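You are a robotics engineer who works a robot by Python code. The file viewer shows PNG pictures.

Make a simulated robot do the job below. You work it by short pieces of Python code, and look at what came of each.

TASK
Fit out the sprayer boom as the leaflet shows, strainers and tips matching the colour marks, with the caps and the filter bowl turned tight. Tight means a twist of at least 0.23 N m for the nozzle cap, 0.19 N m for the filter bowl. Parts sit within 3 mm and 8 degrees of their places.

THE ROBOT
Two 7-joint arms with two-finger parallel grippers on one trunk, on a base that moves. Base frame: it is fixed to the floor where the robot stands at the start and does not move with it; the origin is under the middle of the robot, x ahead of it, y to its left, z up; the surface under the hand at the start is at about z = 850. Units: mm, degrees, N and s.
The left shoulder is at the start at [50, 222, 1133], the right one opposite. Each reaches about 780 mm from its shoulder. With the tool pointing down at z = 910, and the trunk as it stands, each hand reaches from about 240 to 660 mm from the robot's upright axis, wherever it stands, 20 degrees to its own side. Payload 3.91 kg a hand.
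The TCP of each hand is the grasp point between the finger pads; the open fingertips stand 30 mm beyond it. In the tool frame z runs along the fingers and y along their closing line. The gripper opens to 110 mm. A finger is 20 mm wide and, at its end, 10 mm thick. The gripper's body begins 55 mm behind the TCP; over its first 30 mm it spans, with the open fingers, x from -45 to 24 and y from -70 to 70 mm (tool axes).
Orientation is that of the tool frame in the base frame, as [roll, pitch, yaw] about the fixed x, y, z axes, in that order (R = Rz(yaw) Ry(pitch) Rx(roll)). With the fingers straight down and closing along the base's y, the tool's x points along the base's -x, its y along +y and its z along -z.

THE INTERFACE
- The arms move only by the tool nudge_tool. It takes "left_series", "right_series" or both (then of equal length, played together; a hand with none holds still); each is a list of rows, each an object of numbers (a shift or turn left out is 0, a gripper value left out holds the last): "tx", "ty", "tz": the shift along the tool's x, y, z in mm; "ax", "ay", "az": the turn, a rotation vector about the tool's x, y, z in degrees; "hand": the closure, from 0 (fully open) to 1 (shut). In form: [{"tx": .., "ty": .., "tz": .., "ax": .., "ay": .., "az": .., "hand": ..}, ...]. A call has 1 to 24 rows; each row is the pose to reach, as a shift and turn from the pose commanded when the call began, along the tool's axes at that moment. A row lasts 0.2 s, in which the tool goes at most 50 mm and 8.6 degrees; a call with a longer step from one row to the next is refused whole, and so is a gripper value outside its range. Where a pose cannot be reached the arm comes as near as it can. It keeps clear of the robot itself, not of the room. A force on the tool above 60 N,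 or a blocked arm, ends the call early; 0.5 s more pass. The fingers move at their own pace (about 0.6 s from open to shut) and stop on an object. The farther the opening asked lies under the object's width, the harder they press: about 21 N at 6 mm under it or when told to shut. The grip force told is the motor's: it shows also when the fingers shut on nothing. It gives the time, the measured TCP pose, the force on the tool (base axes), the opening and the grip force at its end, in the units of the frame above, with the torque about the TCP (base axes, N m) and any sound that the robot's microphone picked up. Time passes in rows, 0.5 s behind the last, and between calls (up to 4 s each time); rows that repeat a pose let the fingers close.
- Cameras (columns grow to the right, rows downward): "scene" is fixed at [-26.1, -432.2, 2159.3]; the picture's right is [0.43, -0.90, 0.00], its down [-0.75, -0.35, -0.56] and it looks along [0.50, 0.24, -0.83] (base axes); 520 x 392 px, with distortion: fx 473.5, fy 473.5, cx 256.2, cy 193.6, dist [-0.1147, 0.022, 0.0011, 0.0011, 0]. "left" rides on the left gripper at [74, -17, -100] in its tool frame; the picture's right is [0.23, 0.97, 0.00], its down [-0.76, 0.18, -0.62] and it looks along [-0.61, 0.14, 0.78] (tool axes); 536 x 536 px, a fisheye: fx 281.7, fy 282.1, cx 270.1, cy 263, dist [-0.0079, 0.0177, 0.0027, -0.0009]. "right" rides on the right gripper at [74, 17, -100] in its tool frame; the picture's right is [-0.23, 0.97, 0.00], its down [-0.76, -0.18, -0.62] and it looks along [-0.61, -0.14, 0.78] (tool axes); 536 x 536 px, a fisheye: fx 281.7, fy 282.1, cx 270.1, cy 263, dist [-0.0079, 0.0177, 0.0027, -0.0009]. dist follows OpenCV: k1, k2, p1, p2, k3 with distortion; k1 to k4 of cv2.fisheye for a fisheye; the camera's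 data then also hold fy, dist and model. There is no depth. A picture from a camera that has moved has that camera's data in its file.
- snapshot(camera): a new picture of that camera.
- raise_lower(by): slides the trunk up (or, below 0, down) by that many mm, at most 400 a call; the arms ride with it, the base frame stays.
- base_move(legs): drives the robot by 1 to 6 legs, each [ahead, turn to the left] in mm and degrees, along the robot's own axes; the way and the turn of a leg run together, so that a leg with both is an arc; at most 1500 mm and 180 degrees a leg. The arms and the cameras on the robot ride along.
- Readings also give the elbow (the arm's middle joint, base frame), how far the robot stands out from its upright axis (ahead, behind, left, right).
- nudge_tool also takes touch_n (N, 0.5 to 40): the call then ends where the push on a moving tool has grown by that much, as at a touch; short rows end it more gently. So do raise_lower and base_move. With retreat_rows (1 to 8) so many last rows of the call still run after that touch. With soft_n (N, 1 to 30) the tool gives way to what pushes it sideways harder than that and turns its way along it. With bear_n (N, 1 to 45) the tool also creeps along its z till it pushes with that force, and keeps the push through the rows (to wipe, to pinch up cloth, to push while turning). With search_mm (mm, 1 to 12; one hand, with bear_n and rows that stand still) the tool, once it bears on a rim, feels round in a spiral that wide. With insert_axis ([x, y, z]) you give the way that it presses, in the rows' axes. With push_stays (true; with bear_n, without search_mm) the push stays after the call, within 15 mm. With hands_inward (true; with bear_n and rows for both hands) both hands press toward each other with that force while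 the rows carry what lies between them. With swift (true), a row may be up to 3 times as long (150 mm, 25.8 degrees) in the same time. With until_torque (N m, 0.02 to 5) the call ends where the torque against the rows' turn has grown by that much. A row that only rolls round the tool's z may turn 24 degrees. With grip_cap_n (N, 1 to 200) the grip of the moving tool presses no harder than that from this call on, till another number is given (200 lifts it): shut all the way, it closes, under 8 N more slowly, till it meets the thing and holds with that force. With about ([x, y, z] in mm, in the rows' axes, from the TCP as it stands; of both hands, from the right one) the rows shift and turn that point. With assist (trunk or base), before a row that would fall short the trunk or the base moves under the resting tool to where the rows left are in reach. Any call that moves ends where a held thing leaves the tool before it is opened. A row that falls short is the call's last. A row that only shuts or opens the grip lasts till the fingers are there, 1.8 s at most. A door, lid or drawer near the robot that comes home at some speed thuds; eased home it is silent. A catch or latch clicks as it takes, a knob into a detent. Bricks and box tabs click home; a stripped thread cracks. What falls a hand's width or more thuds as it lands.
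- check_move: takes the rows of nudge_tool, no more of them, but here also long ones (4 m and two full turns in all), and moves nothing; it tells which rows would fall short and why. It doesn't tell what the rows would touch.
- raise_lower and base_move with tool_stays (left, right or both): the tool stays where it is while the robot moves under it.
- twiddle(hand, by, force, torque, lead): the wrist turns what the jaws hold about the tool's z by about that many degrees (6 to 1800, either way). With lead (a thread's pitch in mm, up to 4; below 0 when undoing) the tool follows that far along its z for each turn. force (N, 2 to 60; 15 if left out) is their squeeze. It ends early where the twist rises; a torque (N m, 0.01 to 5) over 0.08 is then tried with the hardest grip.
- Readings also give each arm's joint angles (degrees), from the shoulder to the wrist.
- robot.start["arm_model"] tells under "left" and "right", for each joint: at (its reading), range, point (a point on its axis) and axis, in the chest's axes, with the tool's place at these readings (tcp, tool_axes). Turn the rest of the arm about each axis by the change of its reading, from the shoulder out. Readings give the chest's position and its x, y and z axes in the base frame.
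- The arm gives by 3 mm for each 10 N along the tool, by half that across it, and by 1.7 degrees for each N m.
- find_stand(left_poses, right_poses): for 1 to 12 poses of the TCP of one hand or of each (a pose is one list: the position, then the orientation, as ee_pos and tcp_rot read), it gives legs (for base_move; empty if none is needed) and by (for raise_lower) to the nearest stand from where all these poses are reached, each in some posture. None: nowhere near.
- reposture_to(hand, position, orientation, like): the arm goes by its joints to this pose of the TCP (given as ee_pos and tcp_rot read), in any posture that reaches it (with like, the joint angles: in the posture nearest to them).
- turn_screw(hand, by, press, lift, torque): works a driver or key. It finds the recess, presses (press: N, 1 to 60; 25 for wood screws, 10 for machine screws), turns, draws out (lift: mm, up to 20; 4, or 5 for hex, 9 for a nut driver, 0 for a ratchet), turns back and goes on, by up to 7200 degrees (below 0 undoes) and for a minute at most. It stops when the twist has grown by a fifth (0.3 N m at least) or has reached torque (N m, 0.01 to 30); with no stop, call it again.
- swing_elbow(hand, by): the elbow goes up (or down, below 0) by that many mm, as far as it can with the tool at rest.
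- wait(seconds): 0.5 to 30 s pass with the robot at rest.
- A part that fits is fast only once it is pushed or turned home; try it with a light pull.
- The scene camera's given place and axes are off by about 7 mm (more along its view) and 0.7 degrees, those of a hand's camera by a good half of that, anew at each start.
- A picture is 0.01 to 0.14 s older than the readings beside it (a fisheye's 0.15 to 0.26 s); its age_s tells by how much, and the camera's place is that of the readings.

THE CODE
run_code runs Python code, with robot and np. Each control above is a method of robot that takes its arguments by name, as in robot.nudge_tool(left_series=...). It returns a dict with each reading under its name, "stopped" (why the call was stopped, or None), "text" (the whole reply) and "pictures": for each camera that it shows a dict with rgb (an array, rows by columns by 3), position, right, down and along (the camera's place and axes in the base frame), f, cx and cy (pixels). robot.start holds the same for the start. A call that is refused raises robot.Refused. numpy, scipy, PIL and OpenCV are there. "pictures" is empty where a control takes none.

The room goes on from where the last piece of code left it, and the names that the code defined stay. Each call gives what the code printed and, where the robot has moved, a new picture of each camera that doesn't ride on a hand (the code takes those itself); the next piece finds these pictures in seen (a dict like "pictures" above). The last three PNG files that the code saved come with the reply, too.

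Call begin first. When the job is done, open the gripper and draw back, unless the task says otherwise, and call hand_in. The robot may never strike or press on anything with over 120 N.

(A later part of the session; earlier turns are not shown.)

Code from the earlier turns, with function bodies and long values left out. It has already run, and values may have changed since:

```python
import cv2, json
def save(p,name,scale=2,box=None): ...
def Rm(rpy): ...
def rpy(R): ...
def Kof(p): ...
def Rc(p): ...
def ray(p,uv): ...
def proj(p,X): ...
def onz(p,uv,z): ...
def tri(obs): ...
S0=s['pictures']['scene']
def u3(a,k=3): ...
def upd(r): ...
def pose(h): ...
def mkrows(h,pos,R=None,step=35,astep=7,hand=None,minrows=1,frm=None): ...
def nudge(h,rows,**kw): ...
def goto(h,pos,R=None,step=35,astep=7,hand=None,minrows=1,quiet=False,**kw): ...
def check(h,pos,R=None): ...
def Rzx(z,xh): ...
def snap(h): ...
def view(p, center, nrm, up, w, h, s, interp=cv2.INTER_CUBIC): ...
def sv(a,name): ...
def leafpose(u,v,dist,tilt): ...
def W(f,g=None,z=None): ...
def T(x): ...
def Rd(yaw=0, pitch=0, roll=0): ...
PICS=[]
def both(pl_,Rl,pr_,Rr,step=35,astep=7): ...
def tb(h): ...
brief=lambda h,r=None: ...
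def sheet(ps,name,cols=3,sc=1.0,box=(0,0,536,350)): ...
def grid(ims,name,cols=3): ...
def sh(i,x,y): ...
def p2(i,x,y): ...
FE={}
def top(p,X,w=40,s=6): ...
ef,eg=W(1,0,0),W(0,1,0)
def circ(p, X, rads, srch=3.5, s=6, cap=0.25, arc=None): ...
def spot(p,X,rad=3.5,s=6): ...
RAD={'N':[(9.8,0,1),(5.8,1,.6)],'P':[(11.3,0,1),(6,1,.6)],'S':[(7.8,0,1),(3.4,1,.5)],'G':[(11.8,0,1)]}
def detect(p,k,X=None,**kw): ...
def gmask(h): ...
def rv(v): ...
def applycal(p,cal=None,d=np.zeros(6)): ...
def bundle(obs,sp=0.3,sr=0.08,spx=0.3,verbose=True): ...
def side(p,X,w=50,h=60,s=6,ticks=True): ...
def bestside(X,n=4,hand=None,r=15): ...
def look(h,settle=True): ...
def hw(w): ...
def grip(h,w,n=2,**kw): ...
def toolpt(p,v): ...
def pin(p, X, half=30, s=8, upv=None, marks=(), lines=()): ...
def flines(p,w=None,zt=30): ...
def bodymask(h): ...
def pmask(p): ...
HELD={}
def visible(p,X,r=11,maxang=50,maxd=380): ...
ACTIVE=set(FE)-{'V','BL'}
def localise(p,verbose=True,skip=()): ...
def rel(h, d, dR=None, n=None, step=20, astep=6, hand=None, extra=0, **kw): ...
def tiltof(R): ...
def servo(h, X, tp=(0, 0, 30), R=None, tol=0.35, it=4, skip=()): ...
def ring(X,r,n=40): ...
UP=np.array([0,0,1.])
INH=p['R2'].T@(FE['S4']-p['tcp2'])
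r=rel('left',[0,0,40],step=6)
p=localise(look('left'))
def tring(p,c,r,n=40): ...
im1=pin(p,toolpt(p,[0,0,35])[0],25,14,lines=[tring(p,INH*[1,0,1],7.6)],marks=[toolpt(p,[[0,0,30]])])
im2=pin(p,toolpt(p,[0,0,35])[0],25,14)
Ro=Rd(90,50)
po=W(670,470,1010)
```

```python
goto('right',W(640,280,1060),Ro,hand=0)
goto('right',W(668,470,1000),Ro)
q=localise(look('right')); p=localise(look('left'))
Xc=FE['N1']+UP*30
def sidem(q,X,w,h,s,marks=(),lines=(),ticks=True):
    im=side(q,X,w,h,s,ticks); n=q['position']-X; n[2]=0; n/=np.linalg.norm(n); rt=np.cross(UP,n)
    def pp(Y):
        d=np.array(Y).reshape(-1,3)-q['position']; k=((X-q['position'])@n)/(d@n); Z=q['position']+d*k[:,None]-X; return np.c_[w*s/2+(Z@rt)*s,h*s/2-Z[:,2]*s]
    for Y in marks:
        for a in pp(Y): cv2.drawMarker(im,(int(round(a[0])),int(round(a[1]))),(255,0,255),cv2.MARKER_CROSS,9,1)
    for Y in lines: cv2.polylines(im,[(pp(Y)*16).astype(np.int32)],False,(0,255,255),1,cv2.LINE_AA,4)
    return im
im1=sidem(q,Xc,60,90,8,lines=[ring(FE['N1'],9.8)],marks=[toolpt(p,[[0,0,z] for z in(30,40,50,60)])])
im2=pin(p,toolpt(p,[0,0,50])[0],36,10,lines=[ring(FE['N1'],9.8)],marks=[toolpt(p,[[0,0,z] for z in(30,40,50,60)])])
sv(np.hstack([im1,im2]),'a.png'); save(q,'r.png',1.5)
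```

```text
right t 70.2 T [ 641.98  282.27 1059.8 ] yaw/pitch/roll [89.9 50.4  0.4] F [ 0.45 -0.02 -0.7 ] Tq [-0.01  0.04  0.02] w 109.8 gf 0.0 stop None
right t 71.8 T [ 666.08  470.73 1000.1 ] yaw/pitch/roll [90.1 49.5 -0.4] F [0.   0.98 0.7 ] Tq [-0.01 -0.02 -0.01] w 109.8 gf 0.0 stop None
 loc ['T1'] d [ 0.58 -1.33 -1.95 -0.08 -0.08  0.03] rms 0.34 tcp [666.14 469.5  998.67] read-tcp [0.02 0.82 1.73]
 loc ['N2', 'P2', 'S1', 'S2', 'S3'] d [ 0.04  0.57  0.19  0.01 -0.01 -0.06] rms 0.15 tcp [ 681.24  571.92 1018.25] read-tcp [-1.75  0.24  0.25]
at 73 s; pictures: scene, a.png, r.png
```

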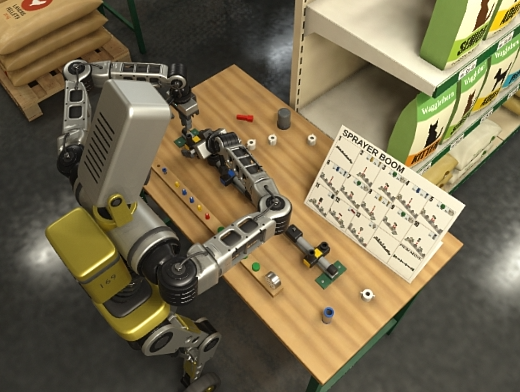

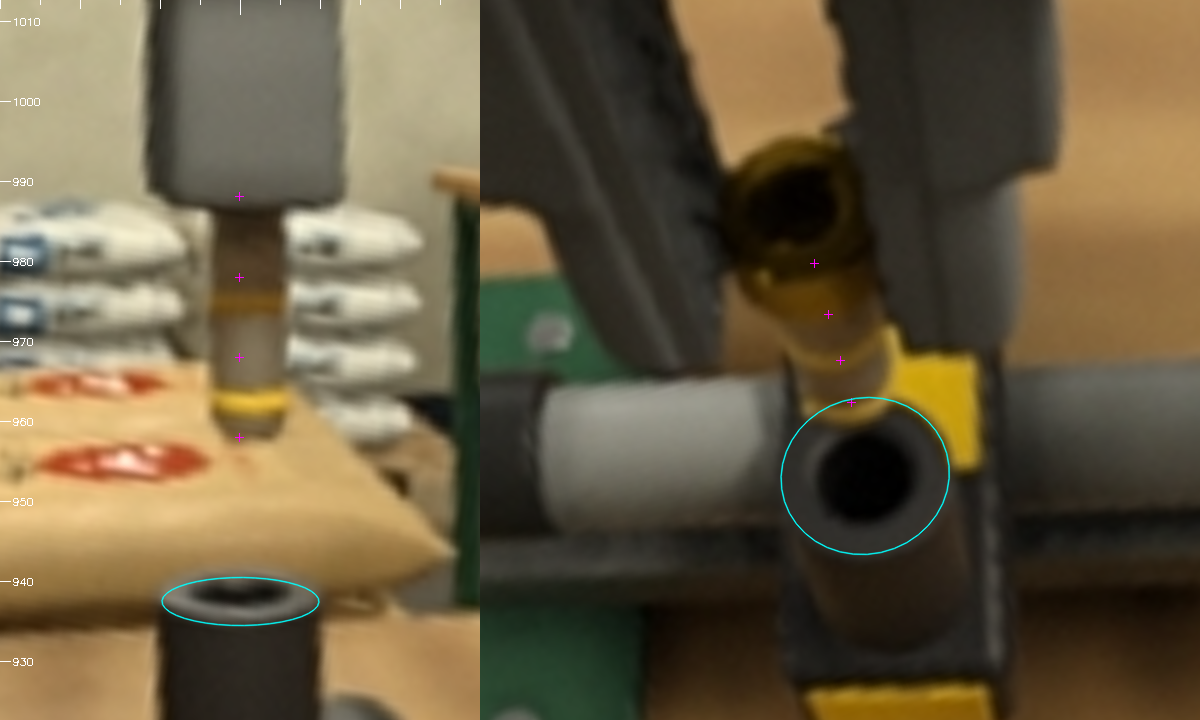

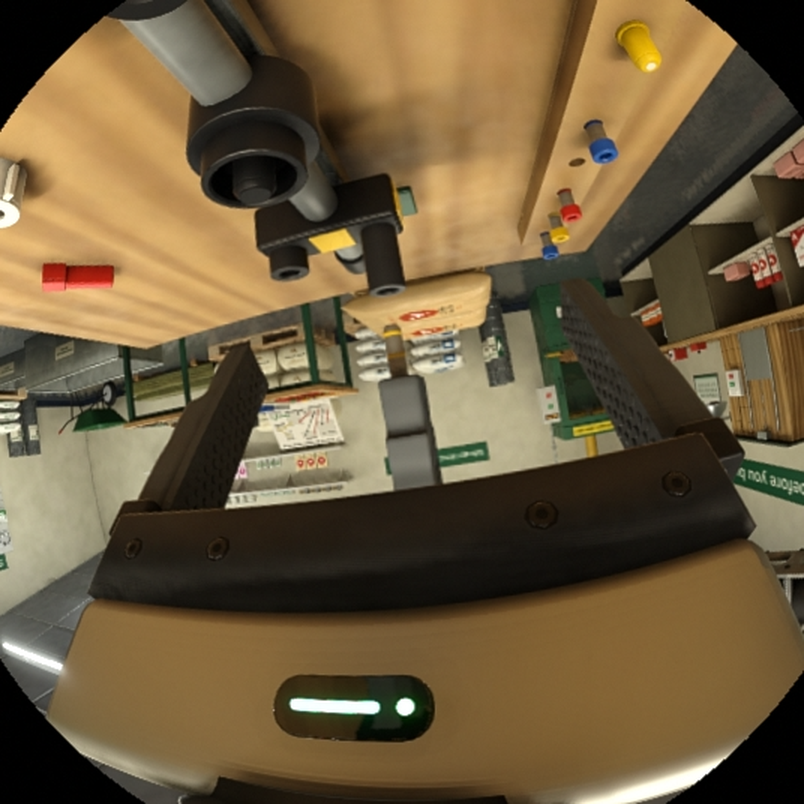

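```python
def dual(h,X,zc=15,r=9.8,w=50,hh=70,skip=(),zs=(30,40,50,60)):
    o='right' if h=='left' else 'left'
    p=localise(look(h),skip=skip); q=look(o,False)
    m=[toolpt(p,[[0,0,z] for z in zs])]
    im1=sidem(q,X+UP*zc,w,hh,10,lines=[ring(X,r)],marks=m)
    im2=pin(p,X+UP*5,hh/2/1.4,14,lines=[ring(X,r)],marks=m)
    n=min(len(im1),len(im2)); sv(np.hstack([im1[:n],im2[:n]]),'a.png')
    print('tip-target',T(toolpt(p,[0,0,30])[0]-X),'tilt',tiltof(p['R2']))
    return p,q
rel('left',[-1.0,0.6,-17],step=6,touch_n=3);tb('left')
p,q=dual('left',FE['N1'])
```

```text
left t 73.8 T [ 680.02  572.94 1000.7 ] yaw/pitch/roll [-0.4 -0.  -0. ] F [-0.66 -0.73 -0.8 ] Tq [ 0.01 -0.02 -0.03] w 14.3 gf 11.4 stop None
 loc ['N2', 'P2', 'S1', 'S2', 'S3'] d [-0.05  0.29 -0.84  0.05 -0.01 -0.08] rms 0.16 tcp [ 679.76  573.43 1000.87] read-tcp [ 0.3  -0.58  0.13]
tip-target [-1.64  0.79 33.14] tilt [-0.47  0.05 -0.19]
at 74 s; pictures: scene, a.png
```

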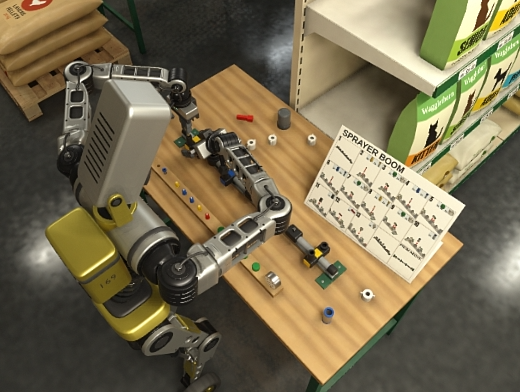

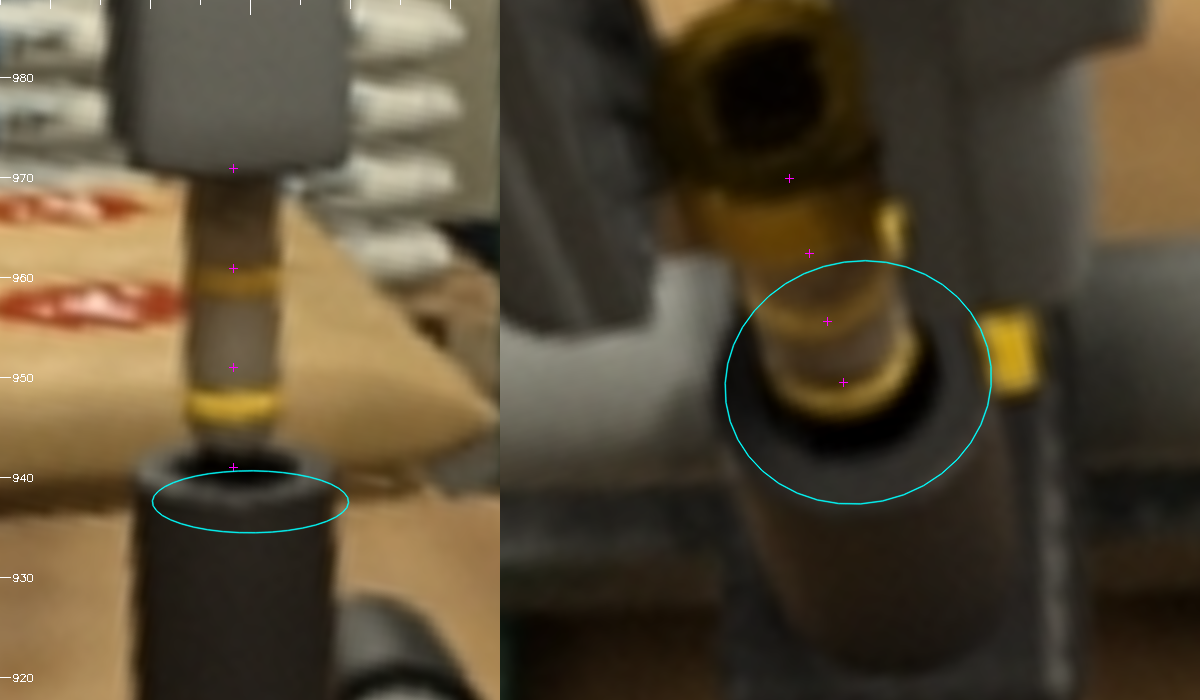

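```python
r=rel('left',[0,-0.1,-34],step=2,touch_n=4);tb('left');print(r['text'][-400:])
p,q=dual('left',FE['N1'])
```

```text
left t 78.6 T [680.1  572.76 969.5 ] yaw/pitch/roll [-0.4  0.1 -0. ] F [-0.9  0.8 -0.5] Tq [-0.01 -0.    0.02] w 14.3 gf 11.1 stop stopped in row 18 (left hand): the force on the tool changed by as much as was asked; the commanded pose now lies on the row's line, as far along as the tool got
left (down, up): [-440.0, 42.0]
robot x, y, heading: [326.6, 141.0, -23.3]
stands out: [494.0, 293.0, 541.0, 293.0]
chest position: [329.0, 138.3, 1198.3]
chest axes: [[0.9186, -0.3953, 0.0001], [0.3953, 0.9186, 0.0], [-0.0001, 0.0, 1.0]]
stopped in row 18 (left hand): the force on the tool changed by as much as was asked; the commanded pose now lies on the row's line, as far along as the tool got
 loc ['P2', 'S1', 'S2', 'S3'] d [-0.92  0.46  0.16  0.    0.04  0.05] rms 0.15 tcp [680.76 572.85 969.71] read-tcp [-0.7   0.01 -0.21]
tip-target [-0.66  0.26  1.97] tilt [-0.49  0.01 -0.08]
at 79 s; pictures: scene, a.png
```

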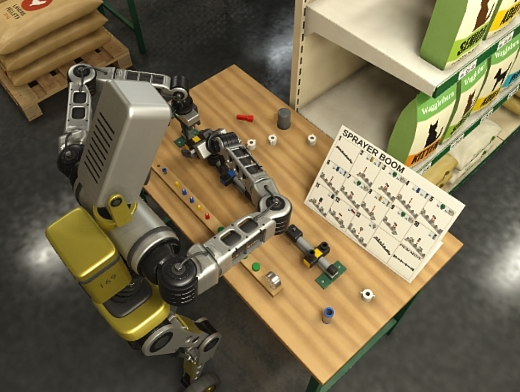

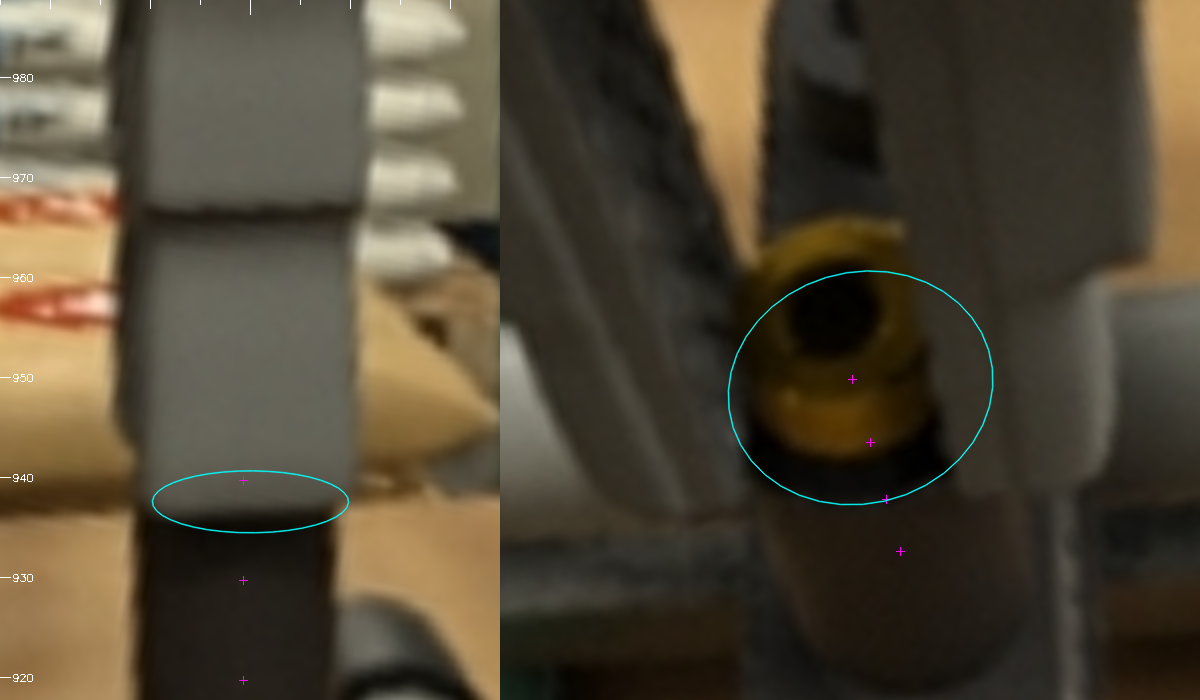

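```python
grip('left',27,n=2); HELD.pop('left')
rel('left',[0,0,30],step=8);tb('left')
p,q=dual('left',FE['N1'])
```

```text
left t 81.1 T [ 680.16  573.88 1000.2 ] yaw/pitch/roll [-0.1  0.2 -0.1] F [ 1.05 -0.41 -0.6 ] Tq [-0.01  0.01 -0.05] w 27.5 gf 0.0 stop None
 loc ['N1', 'N2', 'P2', 'S1', 'S2', 'S3'] d [ 0.26 -0.23 -0.71  0.04 -0.03 -0.02] rms 1.13 tcp [680.56 573.63 999.62] read-tcp [-0.45  0.33  0.38]
tip-target [-0.83  1.03 31.89] tilt [-0.2   0.07 -0.12]
at 82 s; pictures: scene, a.png
```

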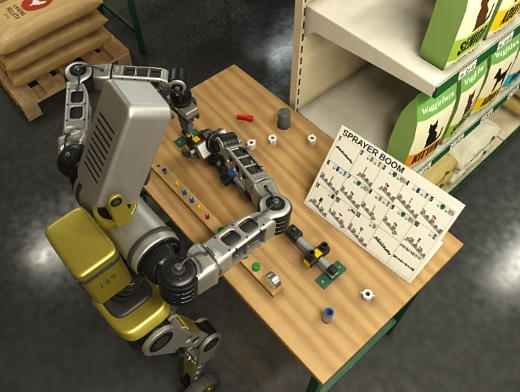

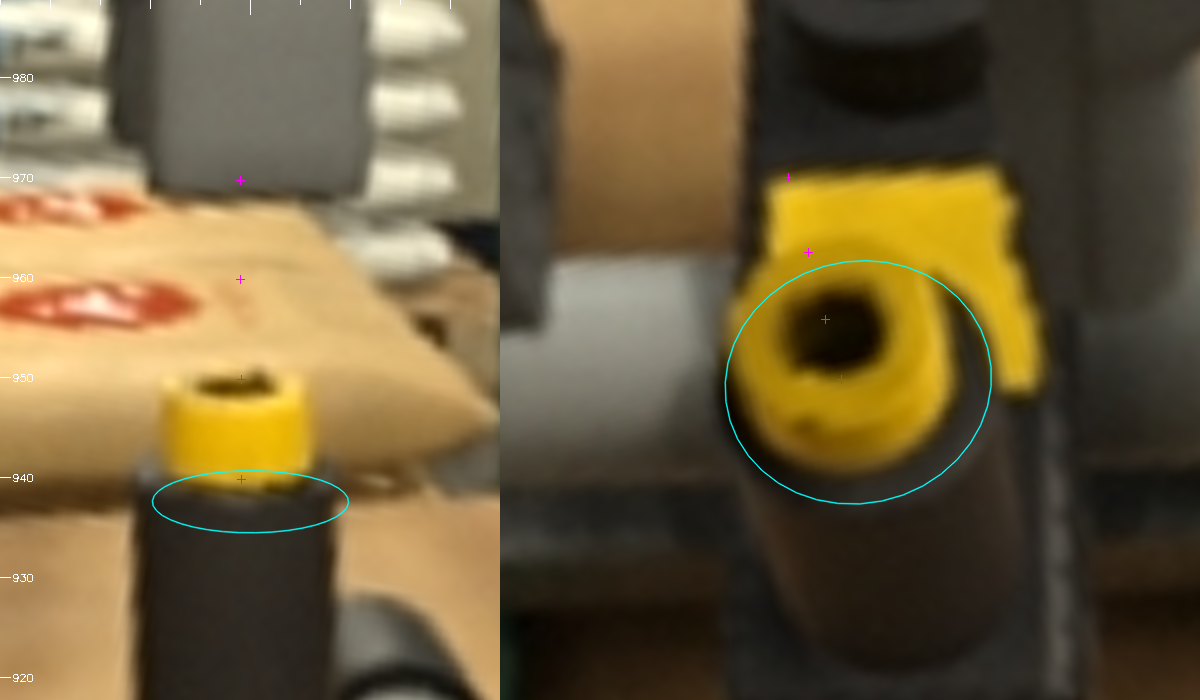

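```python
ACTIVE.discard('N1')
def pick(h,k,depth,openw,cap=14,yaw=0,X=None,lift=40,held=(9,10,45),ringr=5.7,above=8,show=True):
    X=FE[k] if X is None else X
    R=Rd(yaw)
    goto(h,X+UP*(30+above+25),R,hand=hw(openw),quiet=True)
    rel(h,[0,0,-25],step=12)
    p=servo(h,X+UP*above,R=R,tol=0.7,it=3)
    e=T(X-UP*depth-toolpt(p,[0,0,30])[0])
    r=rel(h,e,step=5,touch_n=4)
    if r['stopped']: tb(h); print('STOPPED'); return None
    p=localise(look(h),verbose=False); im1=pin(p,toolpt(p,[0,0,25])[0],30,9,lines=[ring(X,ringr)],marks=[toolpt(p,[[0,0,30]])])
    grip(h,0,n=3,grip_cap_n=cap); ACTIVE.discard(k)
    p=localise(look(h),verbose=False); inh=p['R2'].T@(X-p['tcp2']); print('in hand',inh); tb(h)
    HELD[h]=held
    if lift:
        r=rel(h,[0,0,lift],step=6); tb(h)
        p=localise(look(h),verbose=False)
    im2=pin(p,toolpt(p,[0,0,25])[0],30,9,lines=[tring(p,inh*[1,0,1],ringr)],marks=[toolpt(p,[[0,0,30]])])
    if show: grid([im1,im2],'b.png',2)
    return inh
goto('right',W(668,300,1040),Ro)
inh=pick('left','T1',12,24)
```

```text
right t 83.1 T [ 667.53  299.44 1039.  ] yaw/pitch/roll [90.2 50.2 -0.2] F [0.73 0.32 1.  ] Tq [0.   0.02 0.01] w 109.8 gf 0.0 stop None
 servo 0 n 6 err [-0.43 -0.21  0.58] ang 0.24 read-tcp [-0.35  0.05  0.01]
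in hand [ 0.15  0.88 18.16]
left t 89.7 T [548.5  472.42 908.1 ] yaw/pitch/roll [-0.1  0.1 -0.1] F [-0.33 -0.25 -0.1 ] Tq [ 0.   -0.03 -0.02] w 11.0 gf 12.0 stop None
left t 91.4 T [546.92 473.03 948.  ] yaw/pitch/roll [-0.2  0.1 -0.2] F [ 0.53 -0.2  -0.8 ] Tq [ 0.03 -0.01  0.02] w 11.0 gf 12.4 stop None
at 92 s; pictures: scene, b.png
```

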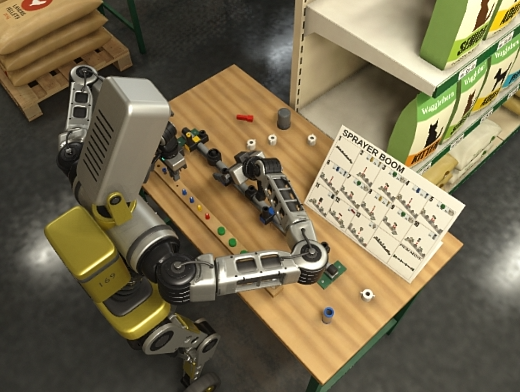

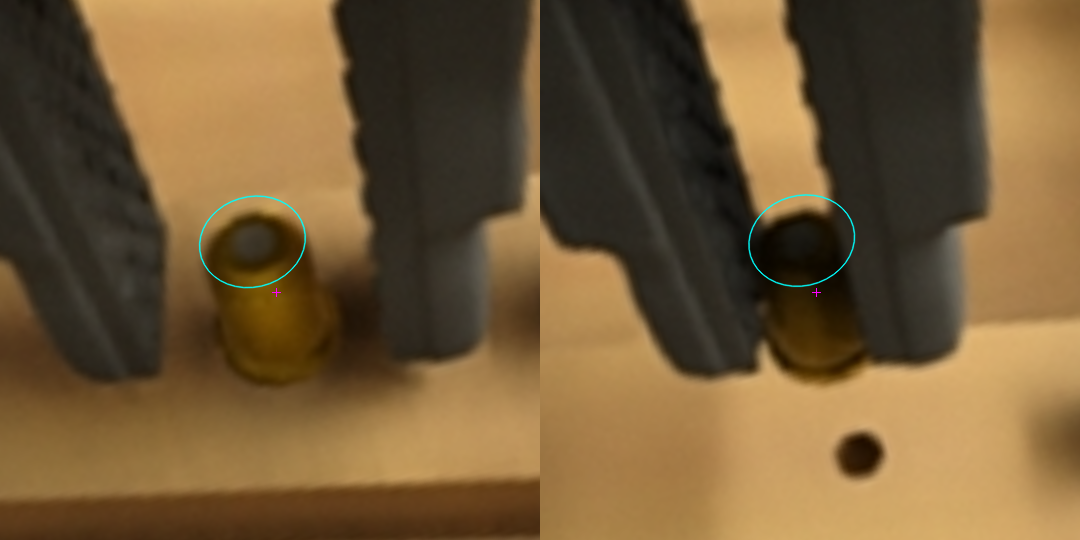

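```python
rel('left',[0,0,60],step=25)
H1=FE['N1']+UP*9
goto('left',H1+UP*56,Rd())
goto('right',W(668,470,1000),Ro)
p,q=dual('left',H1,r=7.6,zc=10)
```

```text
left t 94.4 T [ 681.23  572.93 1003.3 ] yaw/pitch/roll [ 0.2 -0.   0.1] F [ 0.38 -0.38  0.8 ] Tq [-0.02 -0.02 -0.03] w 11.0 gf 12.5 stop None
right t 95.9 T [667.96 470.68 999.  ] yaw/pitch/roll [90.1 49.9  0.1] F [-0.06 -0.36  0.3 ] Tq [ 0.02 -0.04 -0.01] w 109.8 gf 0.1 stop None
 loc ['N2', 'P2', 'S1', 'S2', 'S3'] d [ 0.08  0.64  0.63  0.04  0.   -0.09] rms 0.16 tcp [ 682.07  572.72 1003.34] read-tcp [-0.77 -0.19 -0.24]
tip-target [ 0.71  0.18 26.61] tilt [0.2  0.15 0.02]
at 96 s; pictures: scene, a.png
```

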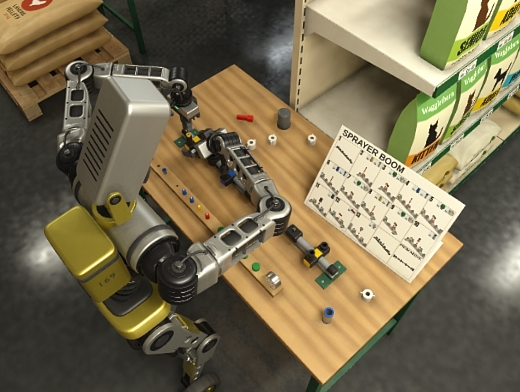

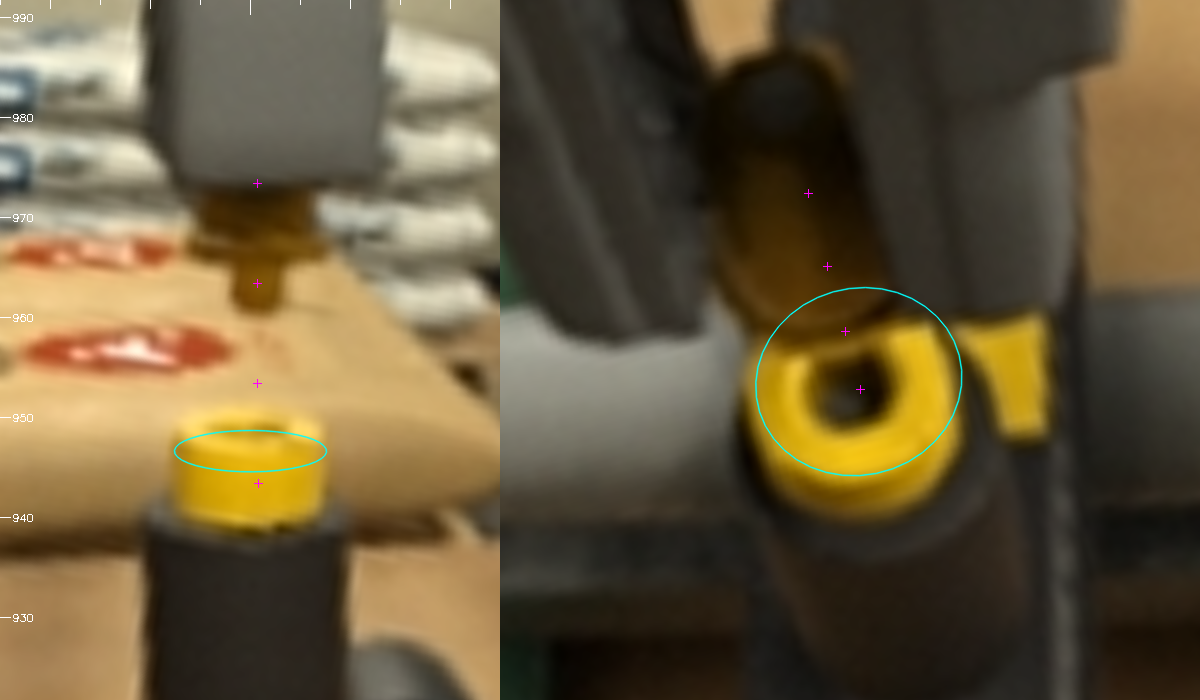

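```python
rel('left',[-0.8,0.4,-9],step=3,touch_n=3);tb('left')
p,q=dual('left',H1,r=7.6,zc=10)
import shutil; shutil.copy('a.png','b.png')
r=rel('left',[0,0,-11],step=1,touch_n=3);tb('left')
p,q=dual('left',H1,r=7.6,zc=10)
```

```text
left t 97.5 T [681.69 574.12 995.8 ] yaw/pitch/roll [0.3 0.1 0.1] F [-0.22  0.01  0.  ] Tq [-0.01 -0.01  0.02] w 11.0 gf 12.1 stop None
 loc ['N2', 'P2', 'S1', 'S2', 'S3'] d [-0.09  0.2  -0.29  0.   -0.   -0.02] rms 0.12 tcp [681.59 573.29 994.49] read-tcp [-0.08  0.74  1.31]
tip-target [ 0.18  0.81 17.76] tilt [0.25 0.04 0.1 ]
left t 100.9 T [680.17 572.35 987.1 ] yaw/pitch/roll [0.3 0.1 0.1] F [-0.75  0.22  0.6 ] Tq [ 0.   -0.01  0.  ] w 11.0 gf 12.2 stop stopped in row 11 (left hand): the force on the tool changed by as much as was asked; the commanded pose now lies on the row's line, as far along as the tool got
 loc ['P2', 'S1', 'S2', 'S3'] d [ 0.37 -0.84 -0.46 -0.04 -0.02  0.02] rms 0.15 tcp [681.12 573.08 986.05] read-tcp [-0.86 -0.69  1.05]
tip-target [-0.26  0.58  9.31] tilt [0.25 0.09 0.08]
at 101 s; pictures: scene, b.png, a.png
```

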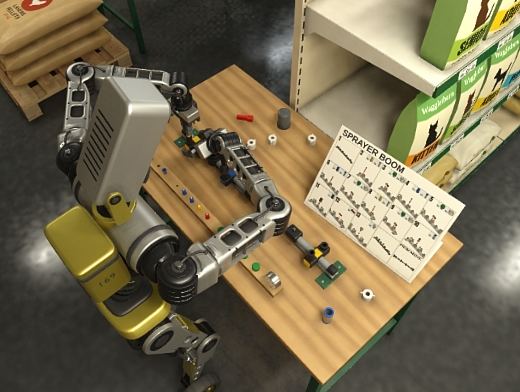

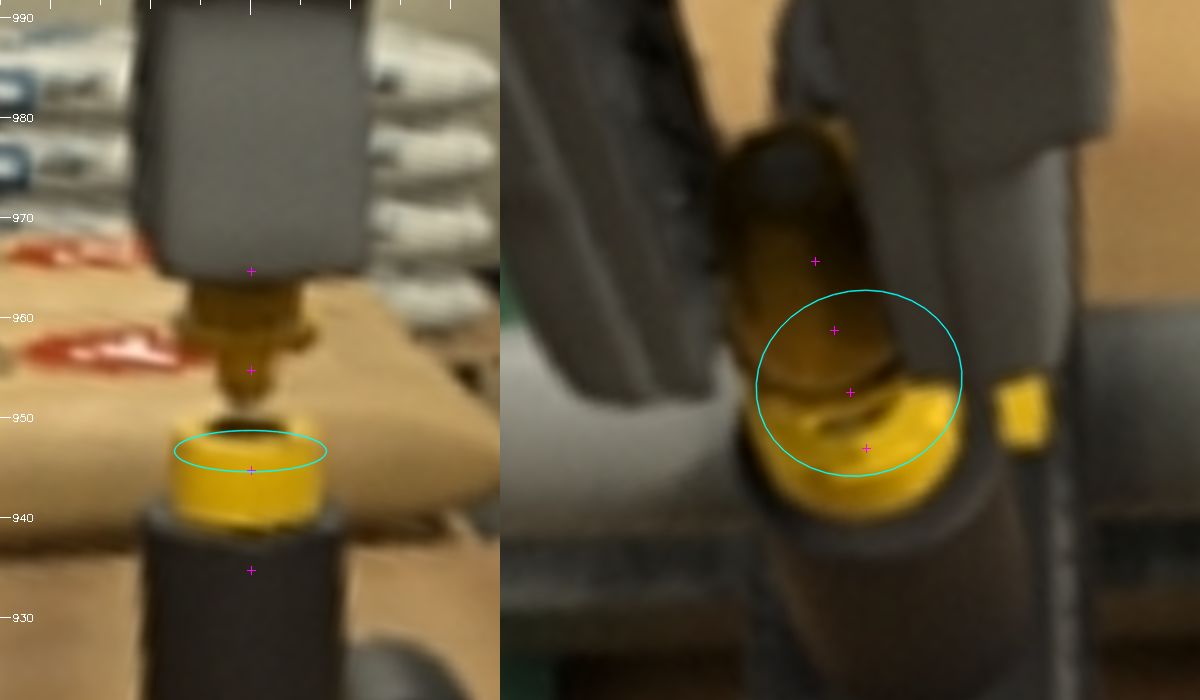

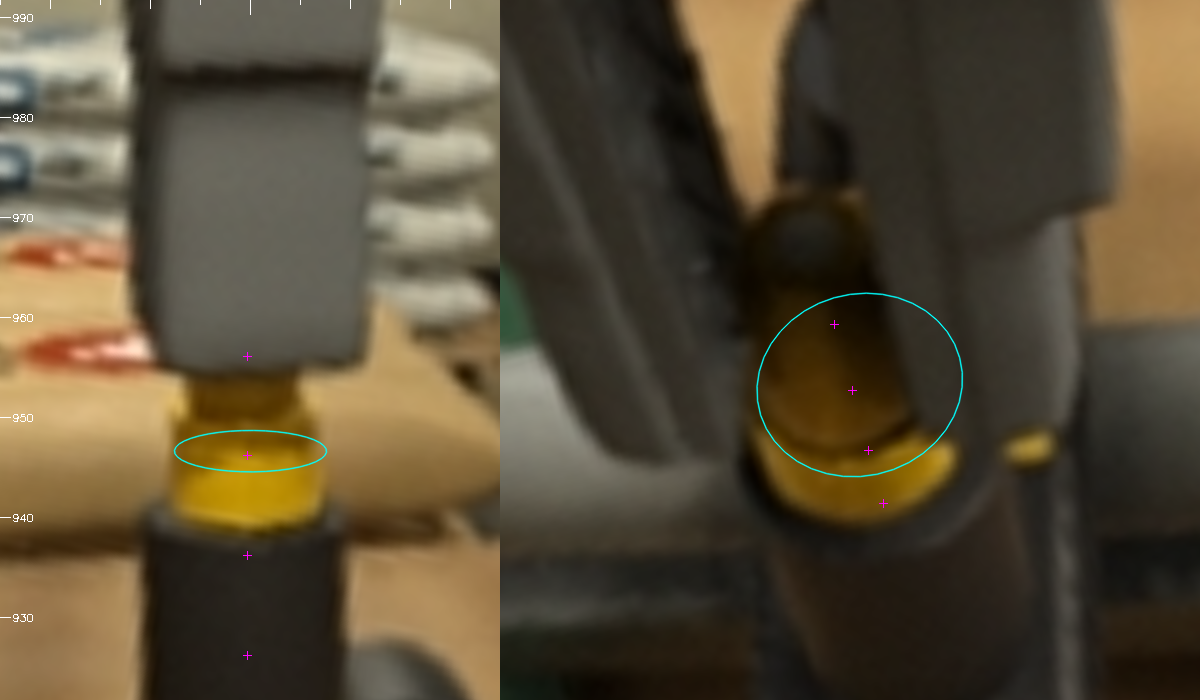

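```python
grip('left',24,n=2); HELD.pop('left')
rel('left',[0,0,35],step=8);tb('left')
p,q=dual('left',H1,r=7.6,zc=10)
FE['TN1']=H1+UP*21
goto('right',W(640,200,1060),Ro)
goto('left',W(860,480,1060),Rd(0,15))
a=look('left'); save(a,'l.png')
```

```text
left t 103.7 T [ 680.05  572.63 1021.5 ] yaw/pitch/roll [ 0.3 -0.   0.1] F [ 0.08 -0.18  0.3 ] Tq [-0.    0.01 -0.01] w 23.9 gf 0.0 stop None
 loc ['N2', 'P2', 'S1', 'S2', 'S3'] d [-0.24 -0.23  0.51 -0.02  0.   -0.04] rms 0.16 tcp [ 681.06  572.45 1020.85] read-tcp [-1.55  0.16  0.55]
tip-target [-0.36 -0.08 44.11] tilt [0.19 0.02 0.03]
right t 106.2 T [ 638.    199.86 1059.8 ] yaw/pitch/roll [90.2 50.1 -0.2] F [0.9  0.94 0.  ] Tq [ 0.    0.   -0.02] w 109.8 gf 0.1 stop None
left t 107.8 T [ 861.03  479.98 1059.1 ] yaw/pitch/roll [ 0.  14.5 -0.1] F [ 0.4  -0.15  0.  ] Tq [ 0.02 -0.02  0.  ] w 23.9 gf 0.0 stop None
at 108 s; pictures: scene, a.png, l.png
```

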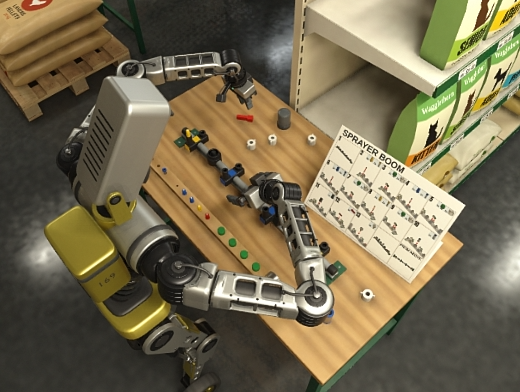

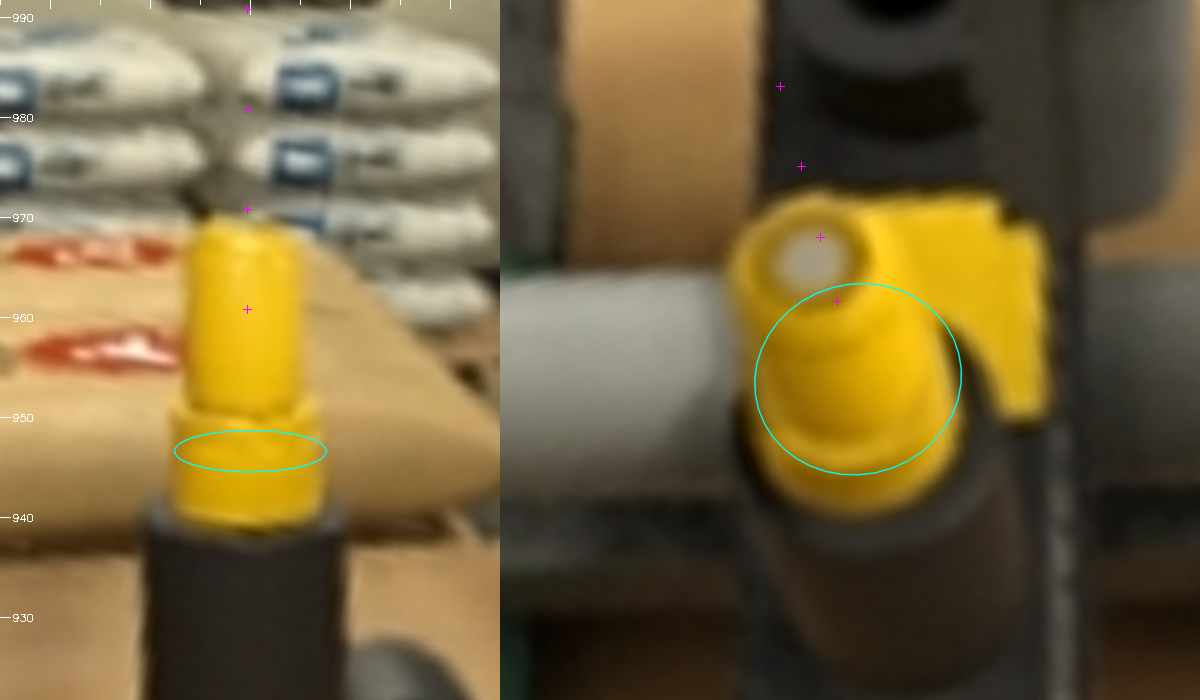

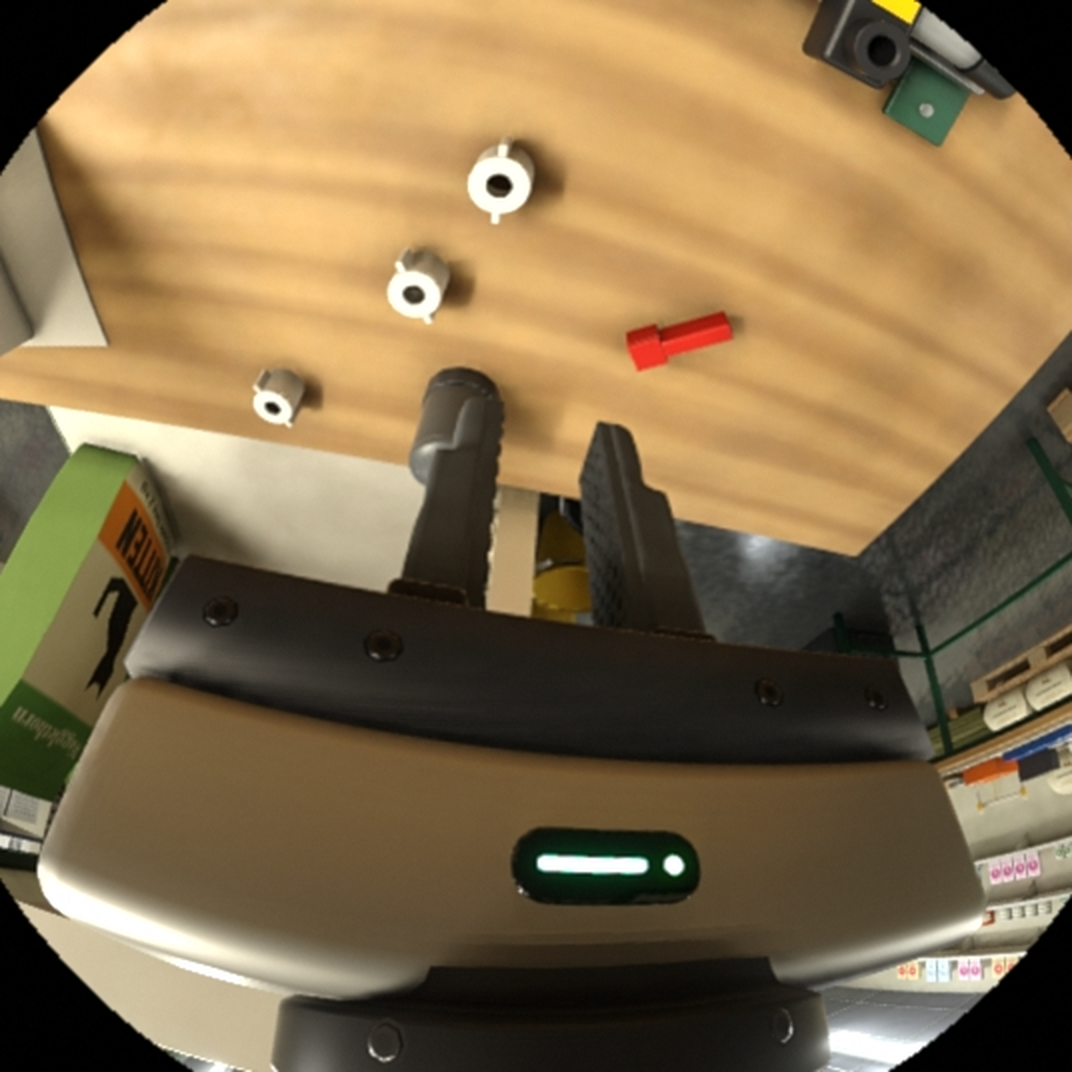

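```python
A1=a
goto('left',W(900,380,1020),Rd(0,25),hand=0); A2=look('left')
goto('left',W(900,540,1000),Rd(-30,25)); A3=look('left')
goto('left',W(850,470,960),Rd(0,0)); A4=look('left')
sheet([A2,A3,A4],'a.png',2,1.5)
```

```text
left t 109.7 T [ 902.75  378.7  1019.9 ] yaw/pitch/roll [ 0.1 25.2  0.5] F [ 0.02 -0.54  0.3 ] Tq [-0.01  0.02  0.01] w 110.1 gf 0.0 stop None
left t 111.4 T [ 899.5   483.94 1005.7 ] yaw/pitch/roll [-19.6  25.    0.2] F [ 0.13 -0.05  0.6 ] Tq [-0.01  0.02 -0.03] w 110.1 gf 0.1 stop None
left t 113.4 T [851.22 469.75 959.8 ] yaw/pitch/roll [-0.1  0.2 -0.3] F [0.46 0.2  0.3 ] Tq [ 0.01  0.   -0.02] w 110.1 gf 0.0 stop None
at 114 s; pictures: scene, a.png
```

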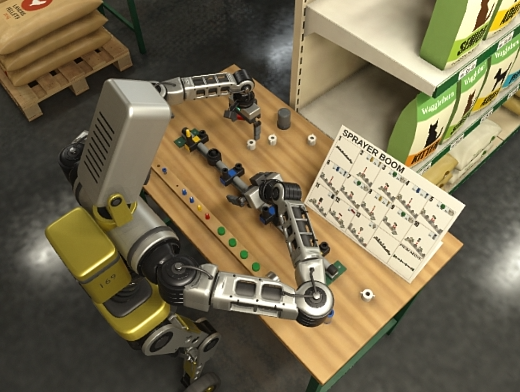

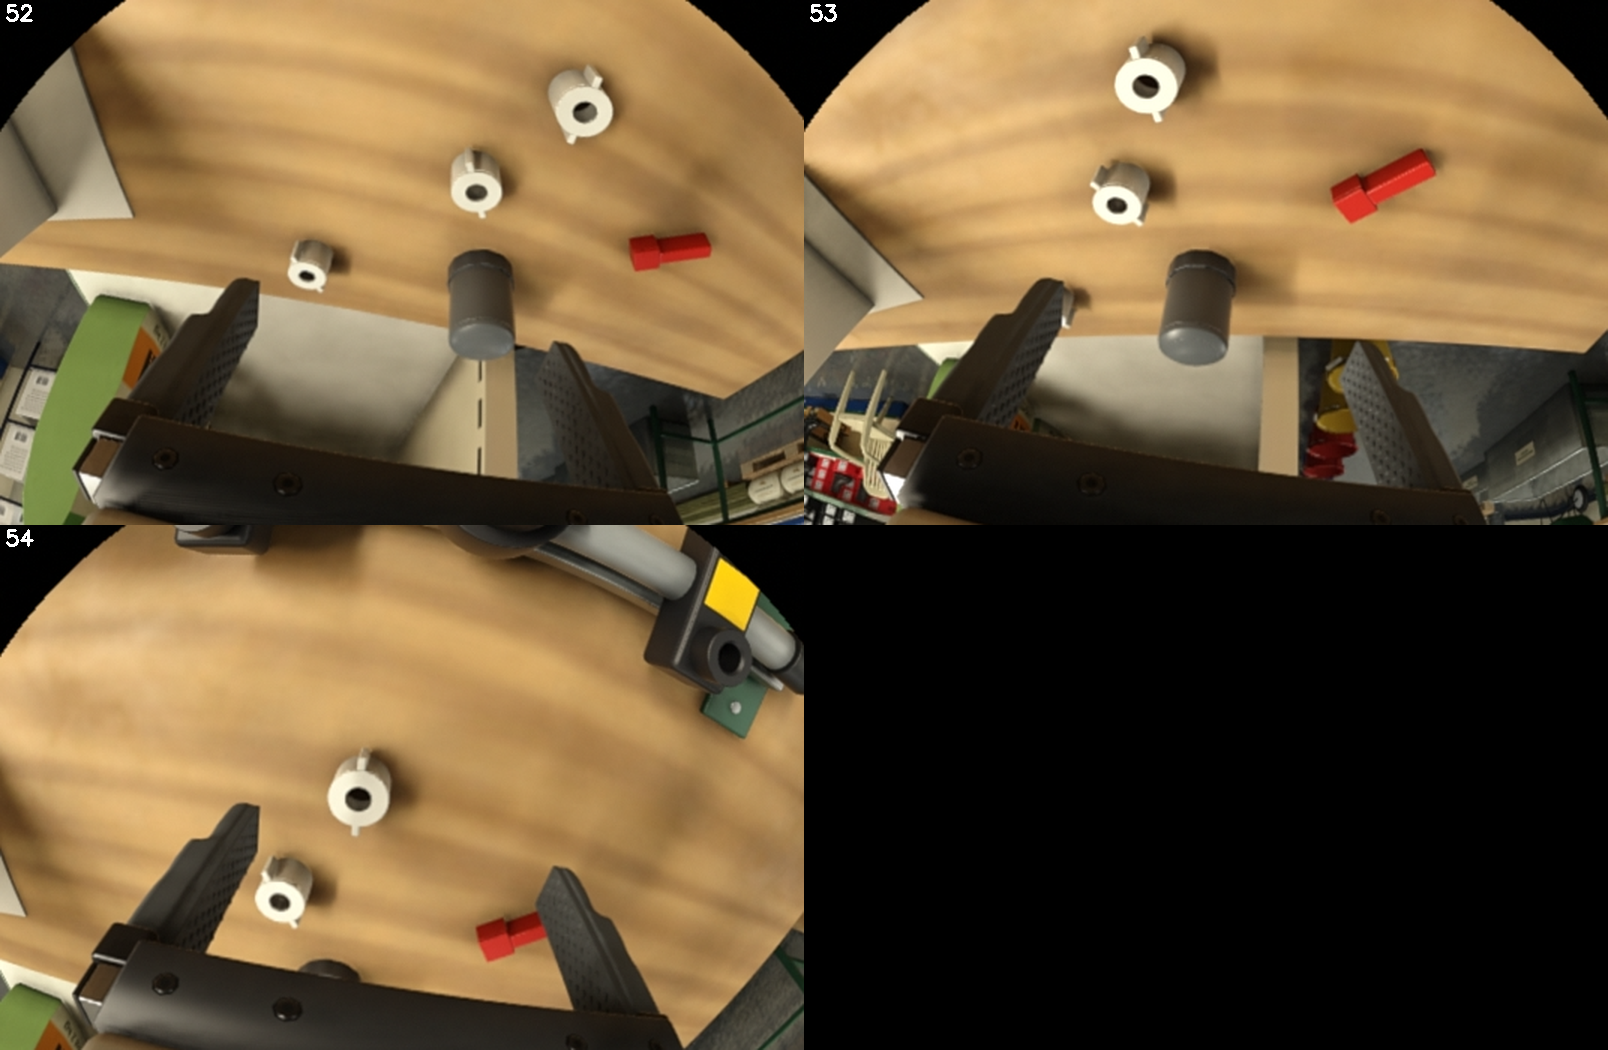

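```python
def q15(p,x,y,ox=0,oy=0): return (p,u3([x-ox,y-oy],1.5))
cl={'C1':[(A1,u3([499,185],2)),q15(A2,584,112),q15(A3,1146,87,804),q15(A4,358,799,0,525)],
'C2':[(A1,u3([414,294],2)),q15(A2,477,192),q15(A3,1117,205,804),q15(A4,280,902,0,525)],
'C3':[(A1,u3([272,408],2)),q15(A2,307,276)],
'BOWL':[q15(A2,481,340),q15(A3,1194,345,804),(S0,u3([852,340]))],
'LH':[(A1,u3([648,356],2)),q15(A2,647,259),q15(A3,1354,203,804),q15(A4,496,945,0,525)]}
for k,o in cl.items():
    X,e=tri(o);FE[k]=X;print(k,T(X),np.abs(e).max())
RAD['C']=[(15.2,-1,1),(6.3,1,.6)]
ims=[]
for k in('C1','C2','C3'):
    for p in(A1,A2,A3,A4): ims.append(top(p,FE[k],50,6))
    ims.append(side(A2 if k!='C1' else PICS[12],FE[k]-UP*10,50,50,6))
grid(ims,'a.png',5)
grid([side(p,FE['BOWL']-UP*30,80,110,5) for p in(A2,A3)]+[cv2.resize(top(p,FE['LH']+eg*22,110,5)[:,75:475],(400,550)) for p in(A1,A3)],'b.png',4)
```

```text
C1 [856.89 446.74 875.13] 1.3
C2 [926.75 412.36 875.84] 0.8
C3 [1032.24  316.81  875.47] 0.3
BOWL [1017.12  443.04  909.03] 5.8
LH [940.62 549.65 865.08] 1.7
at 114 s; pictures: a.png, b.png
```

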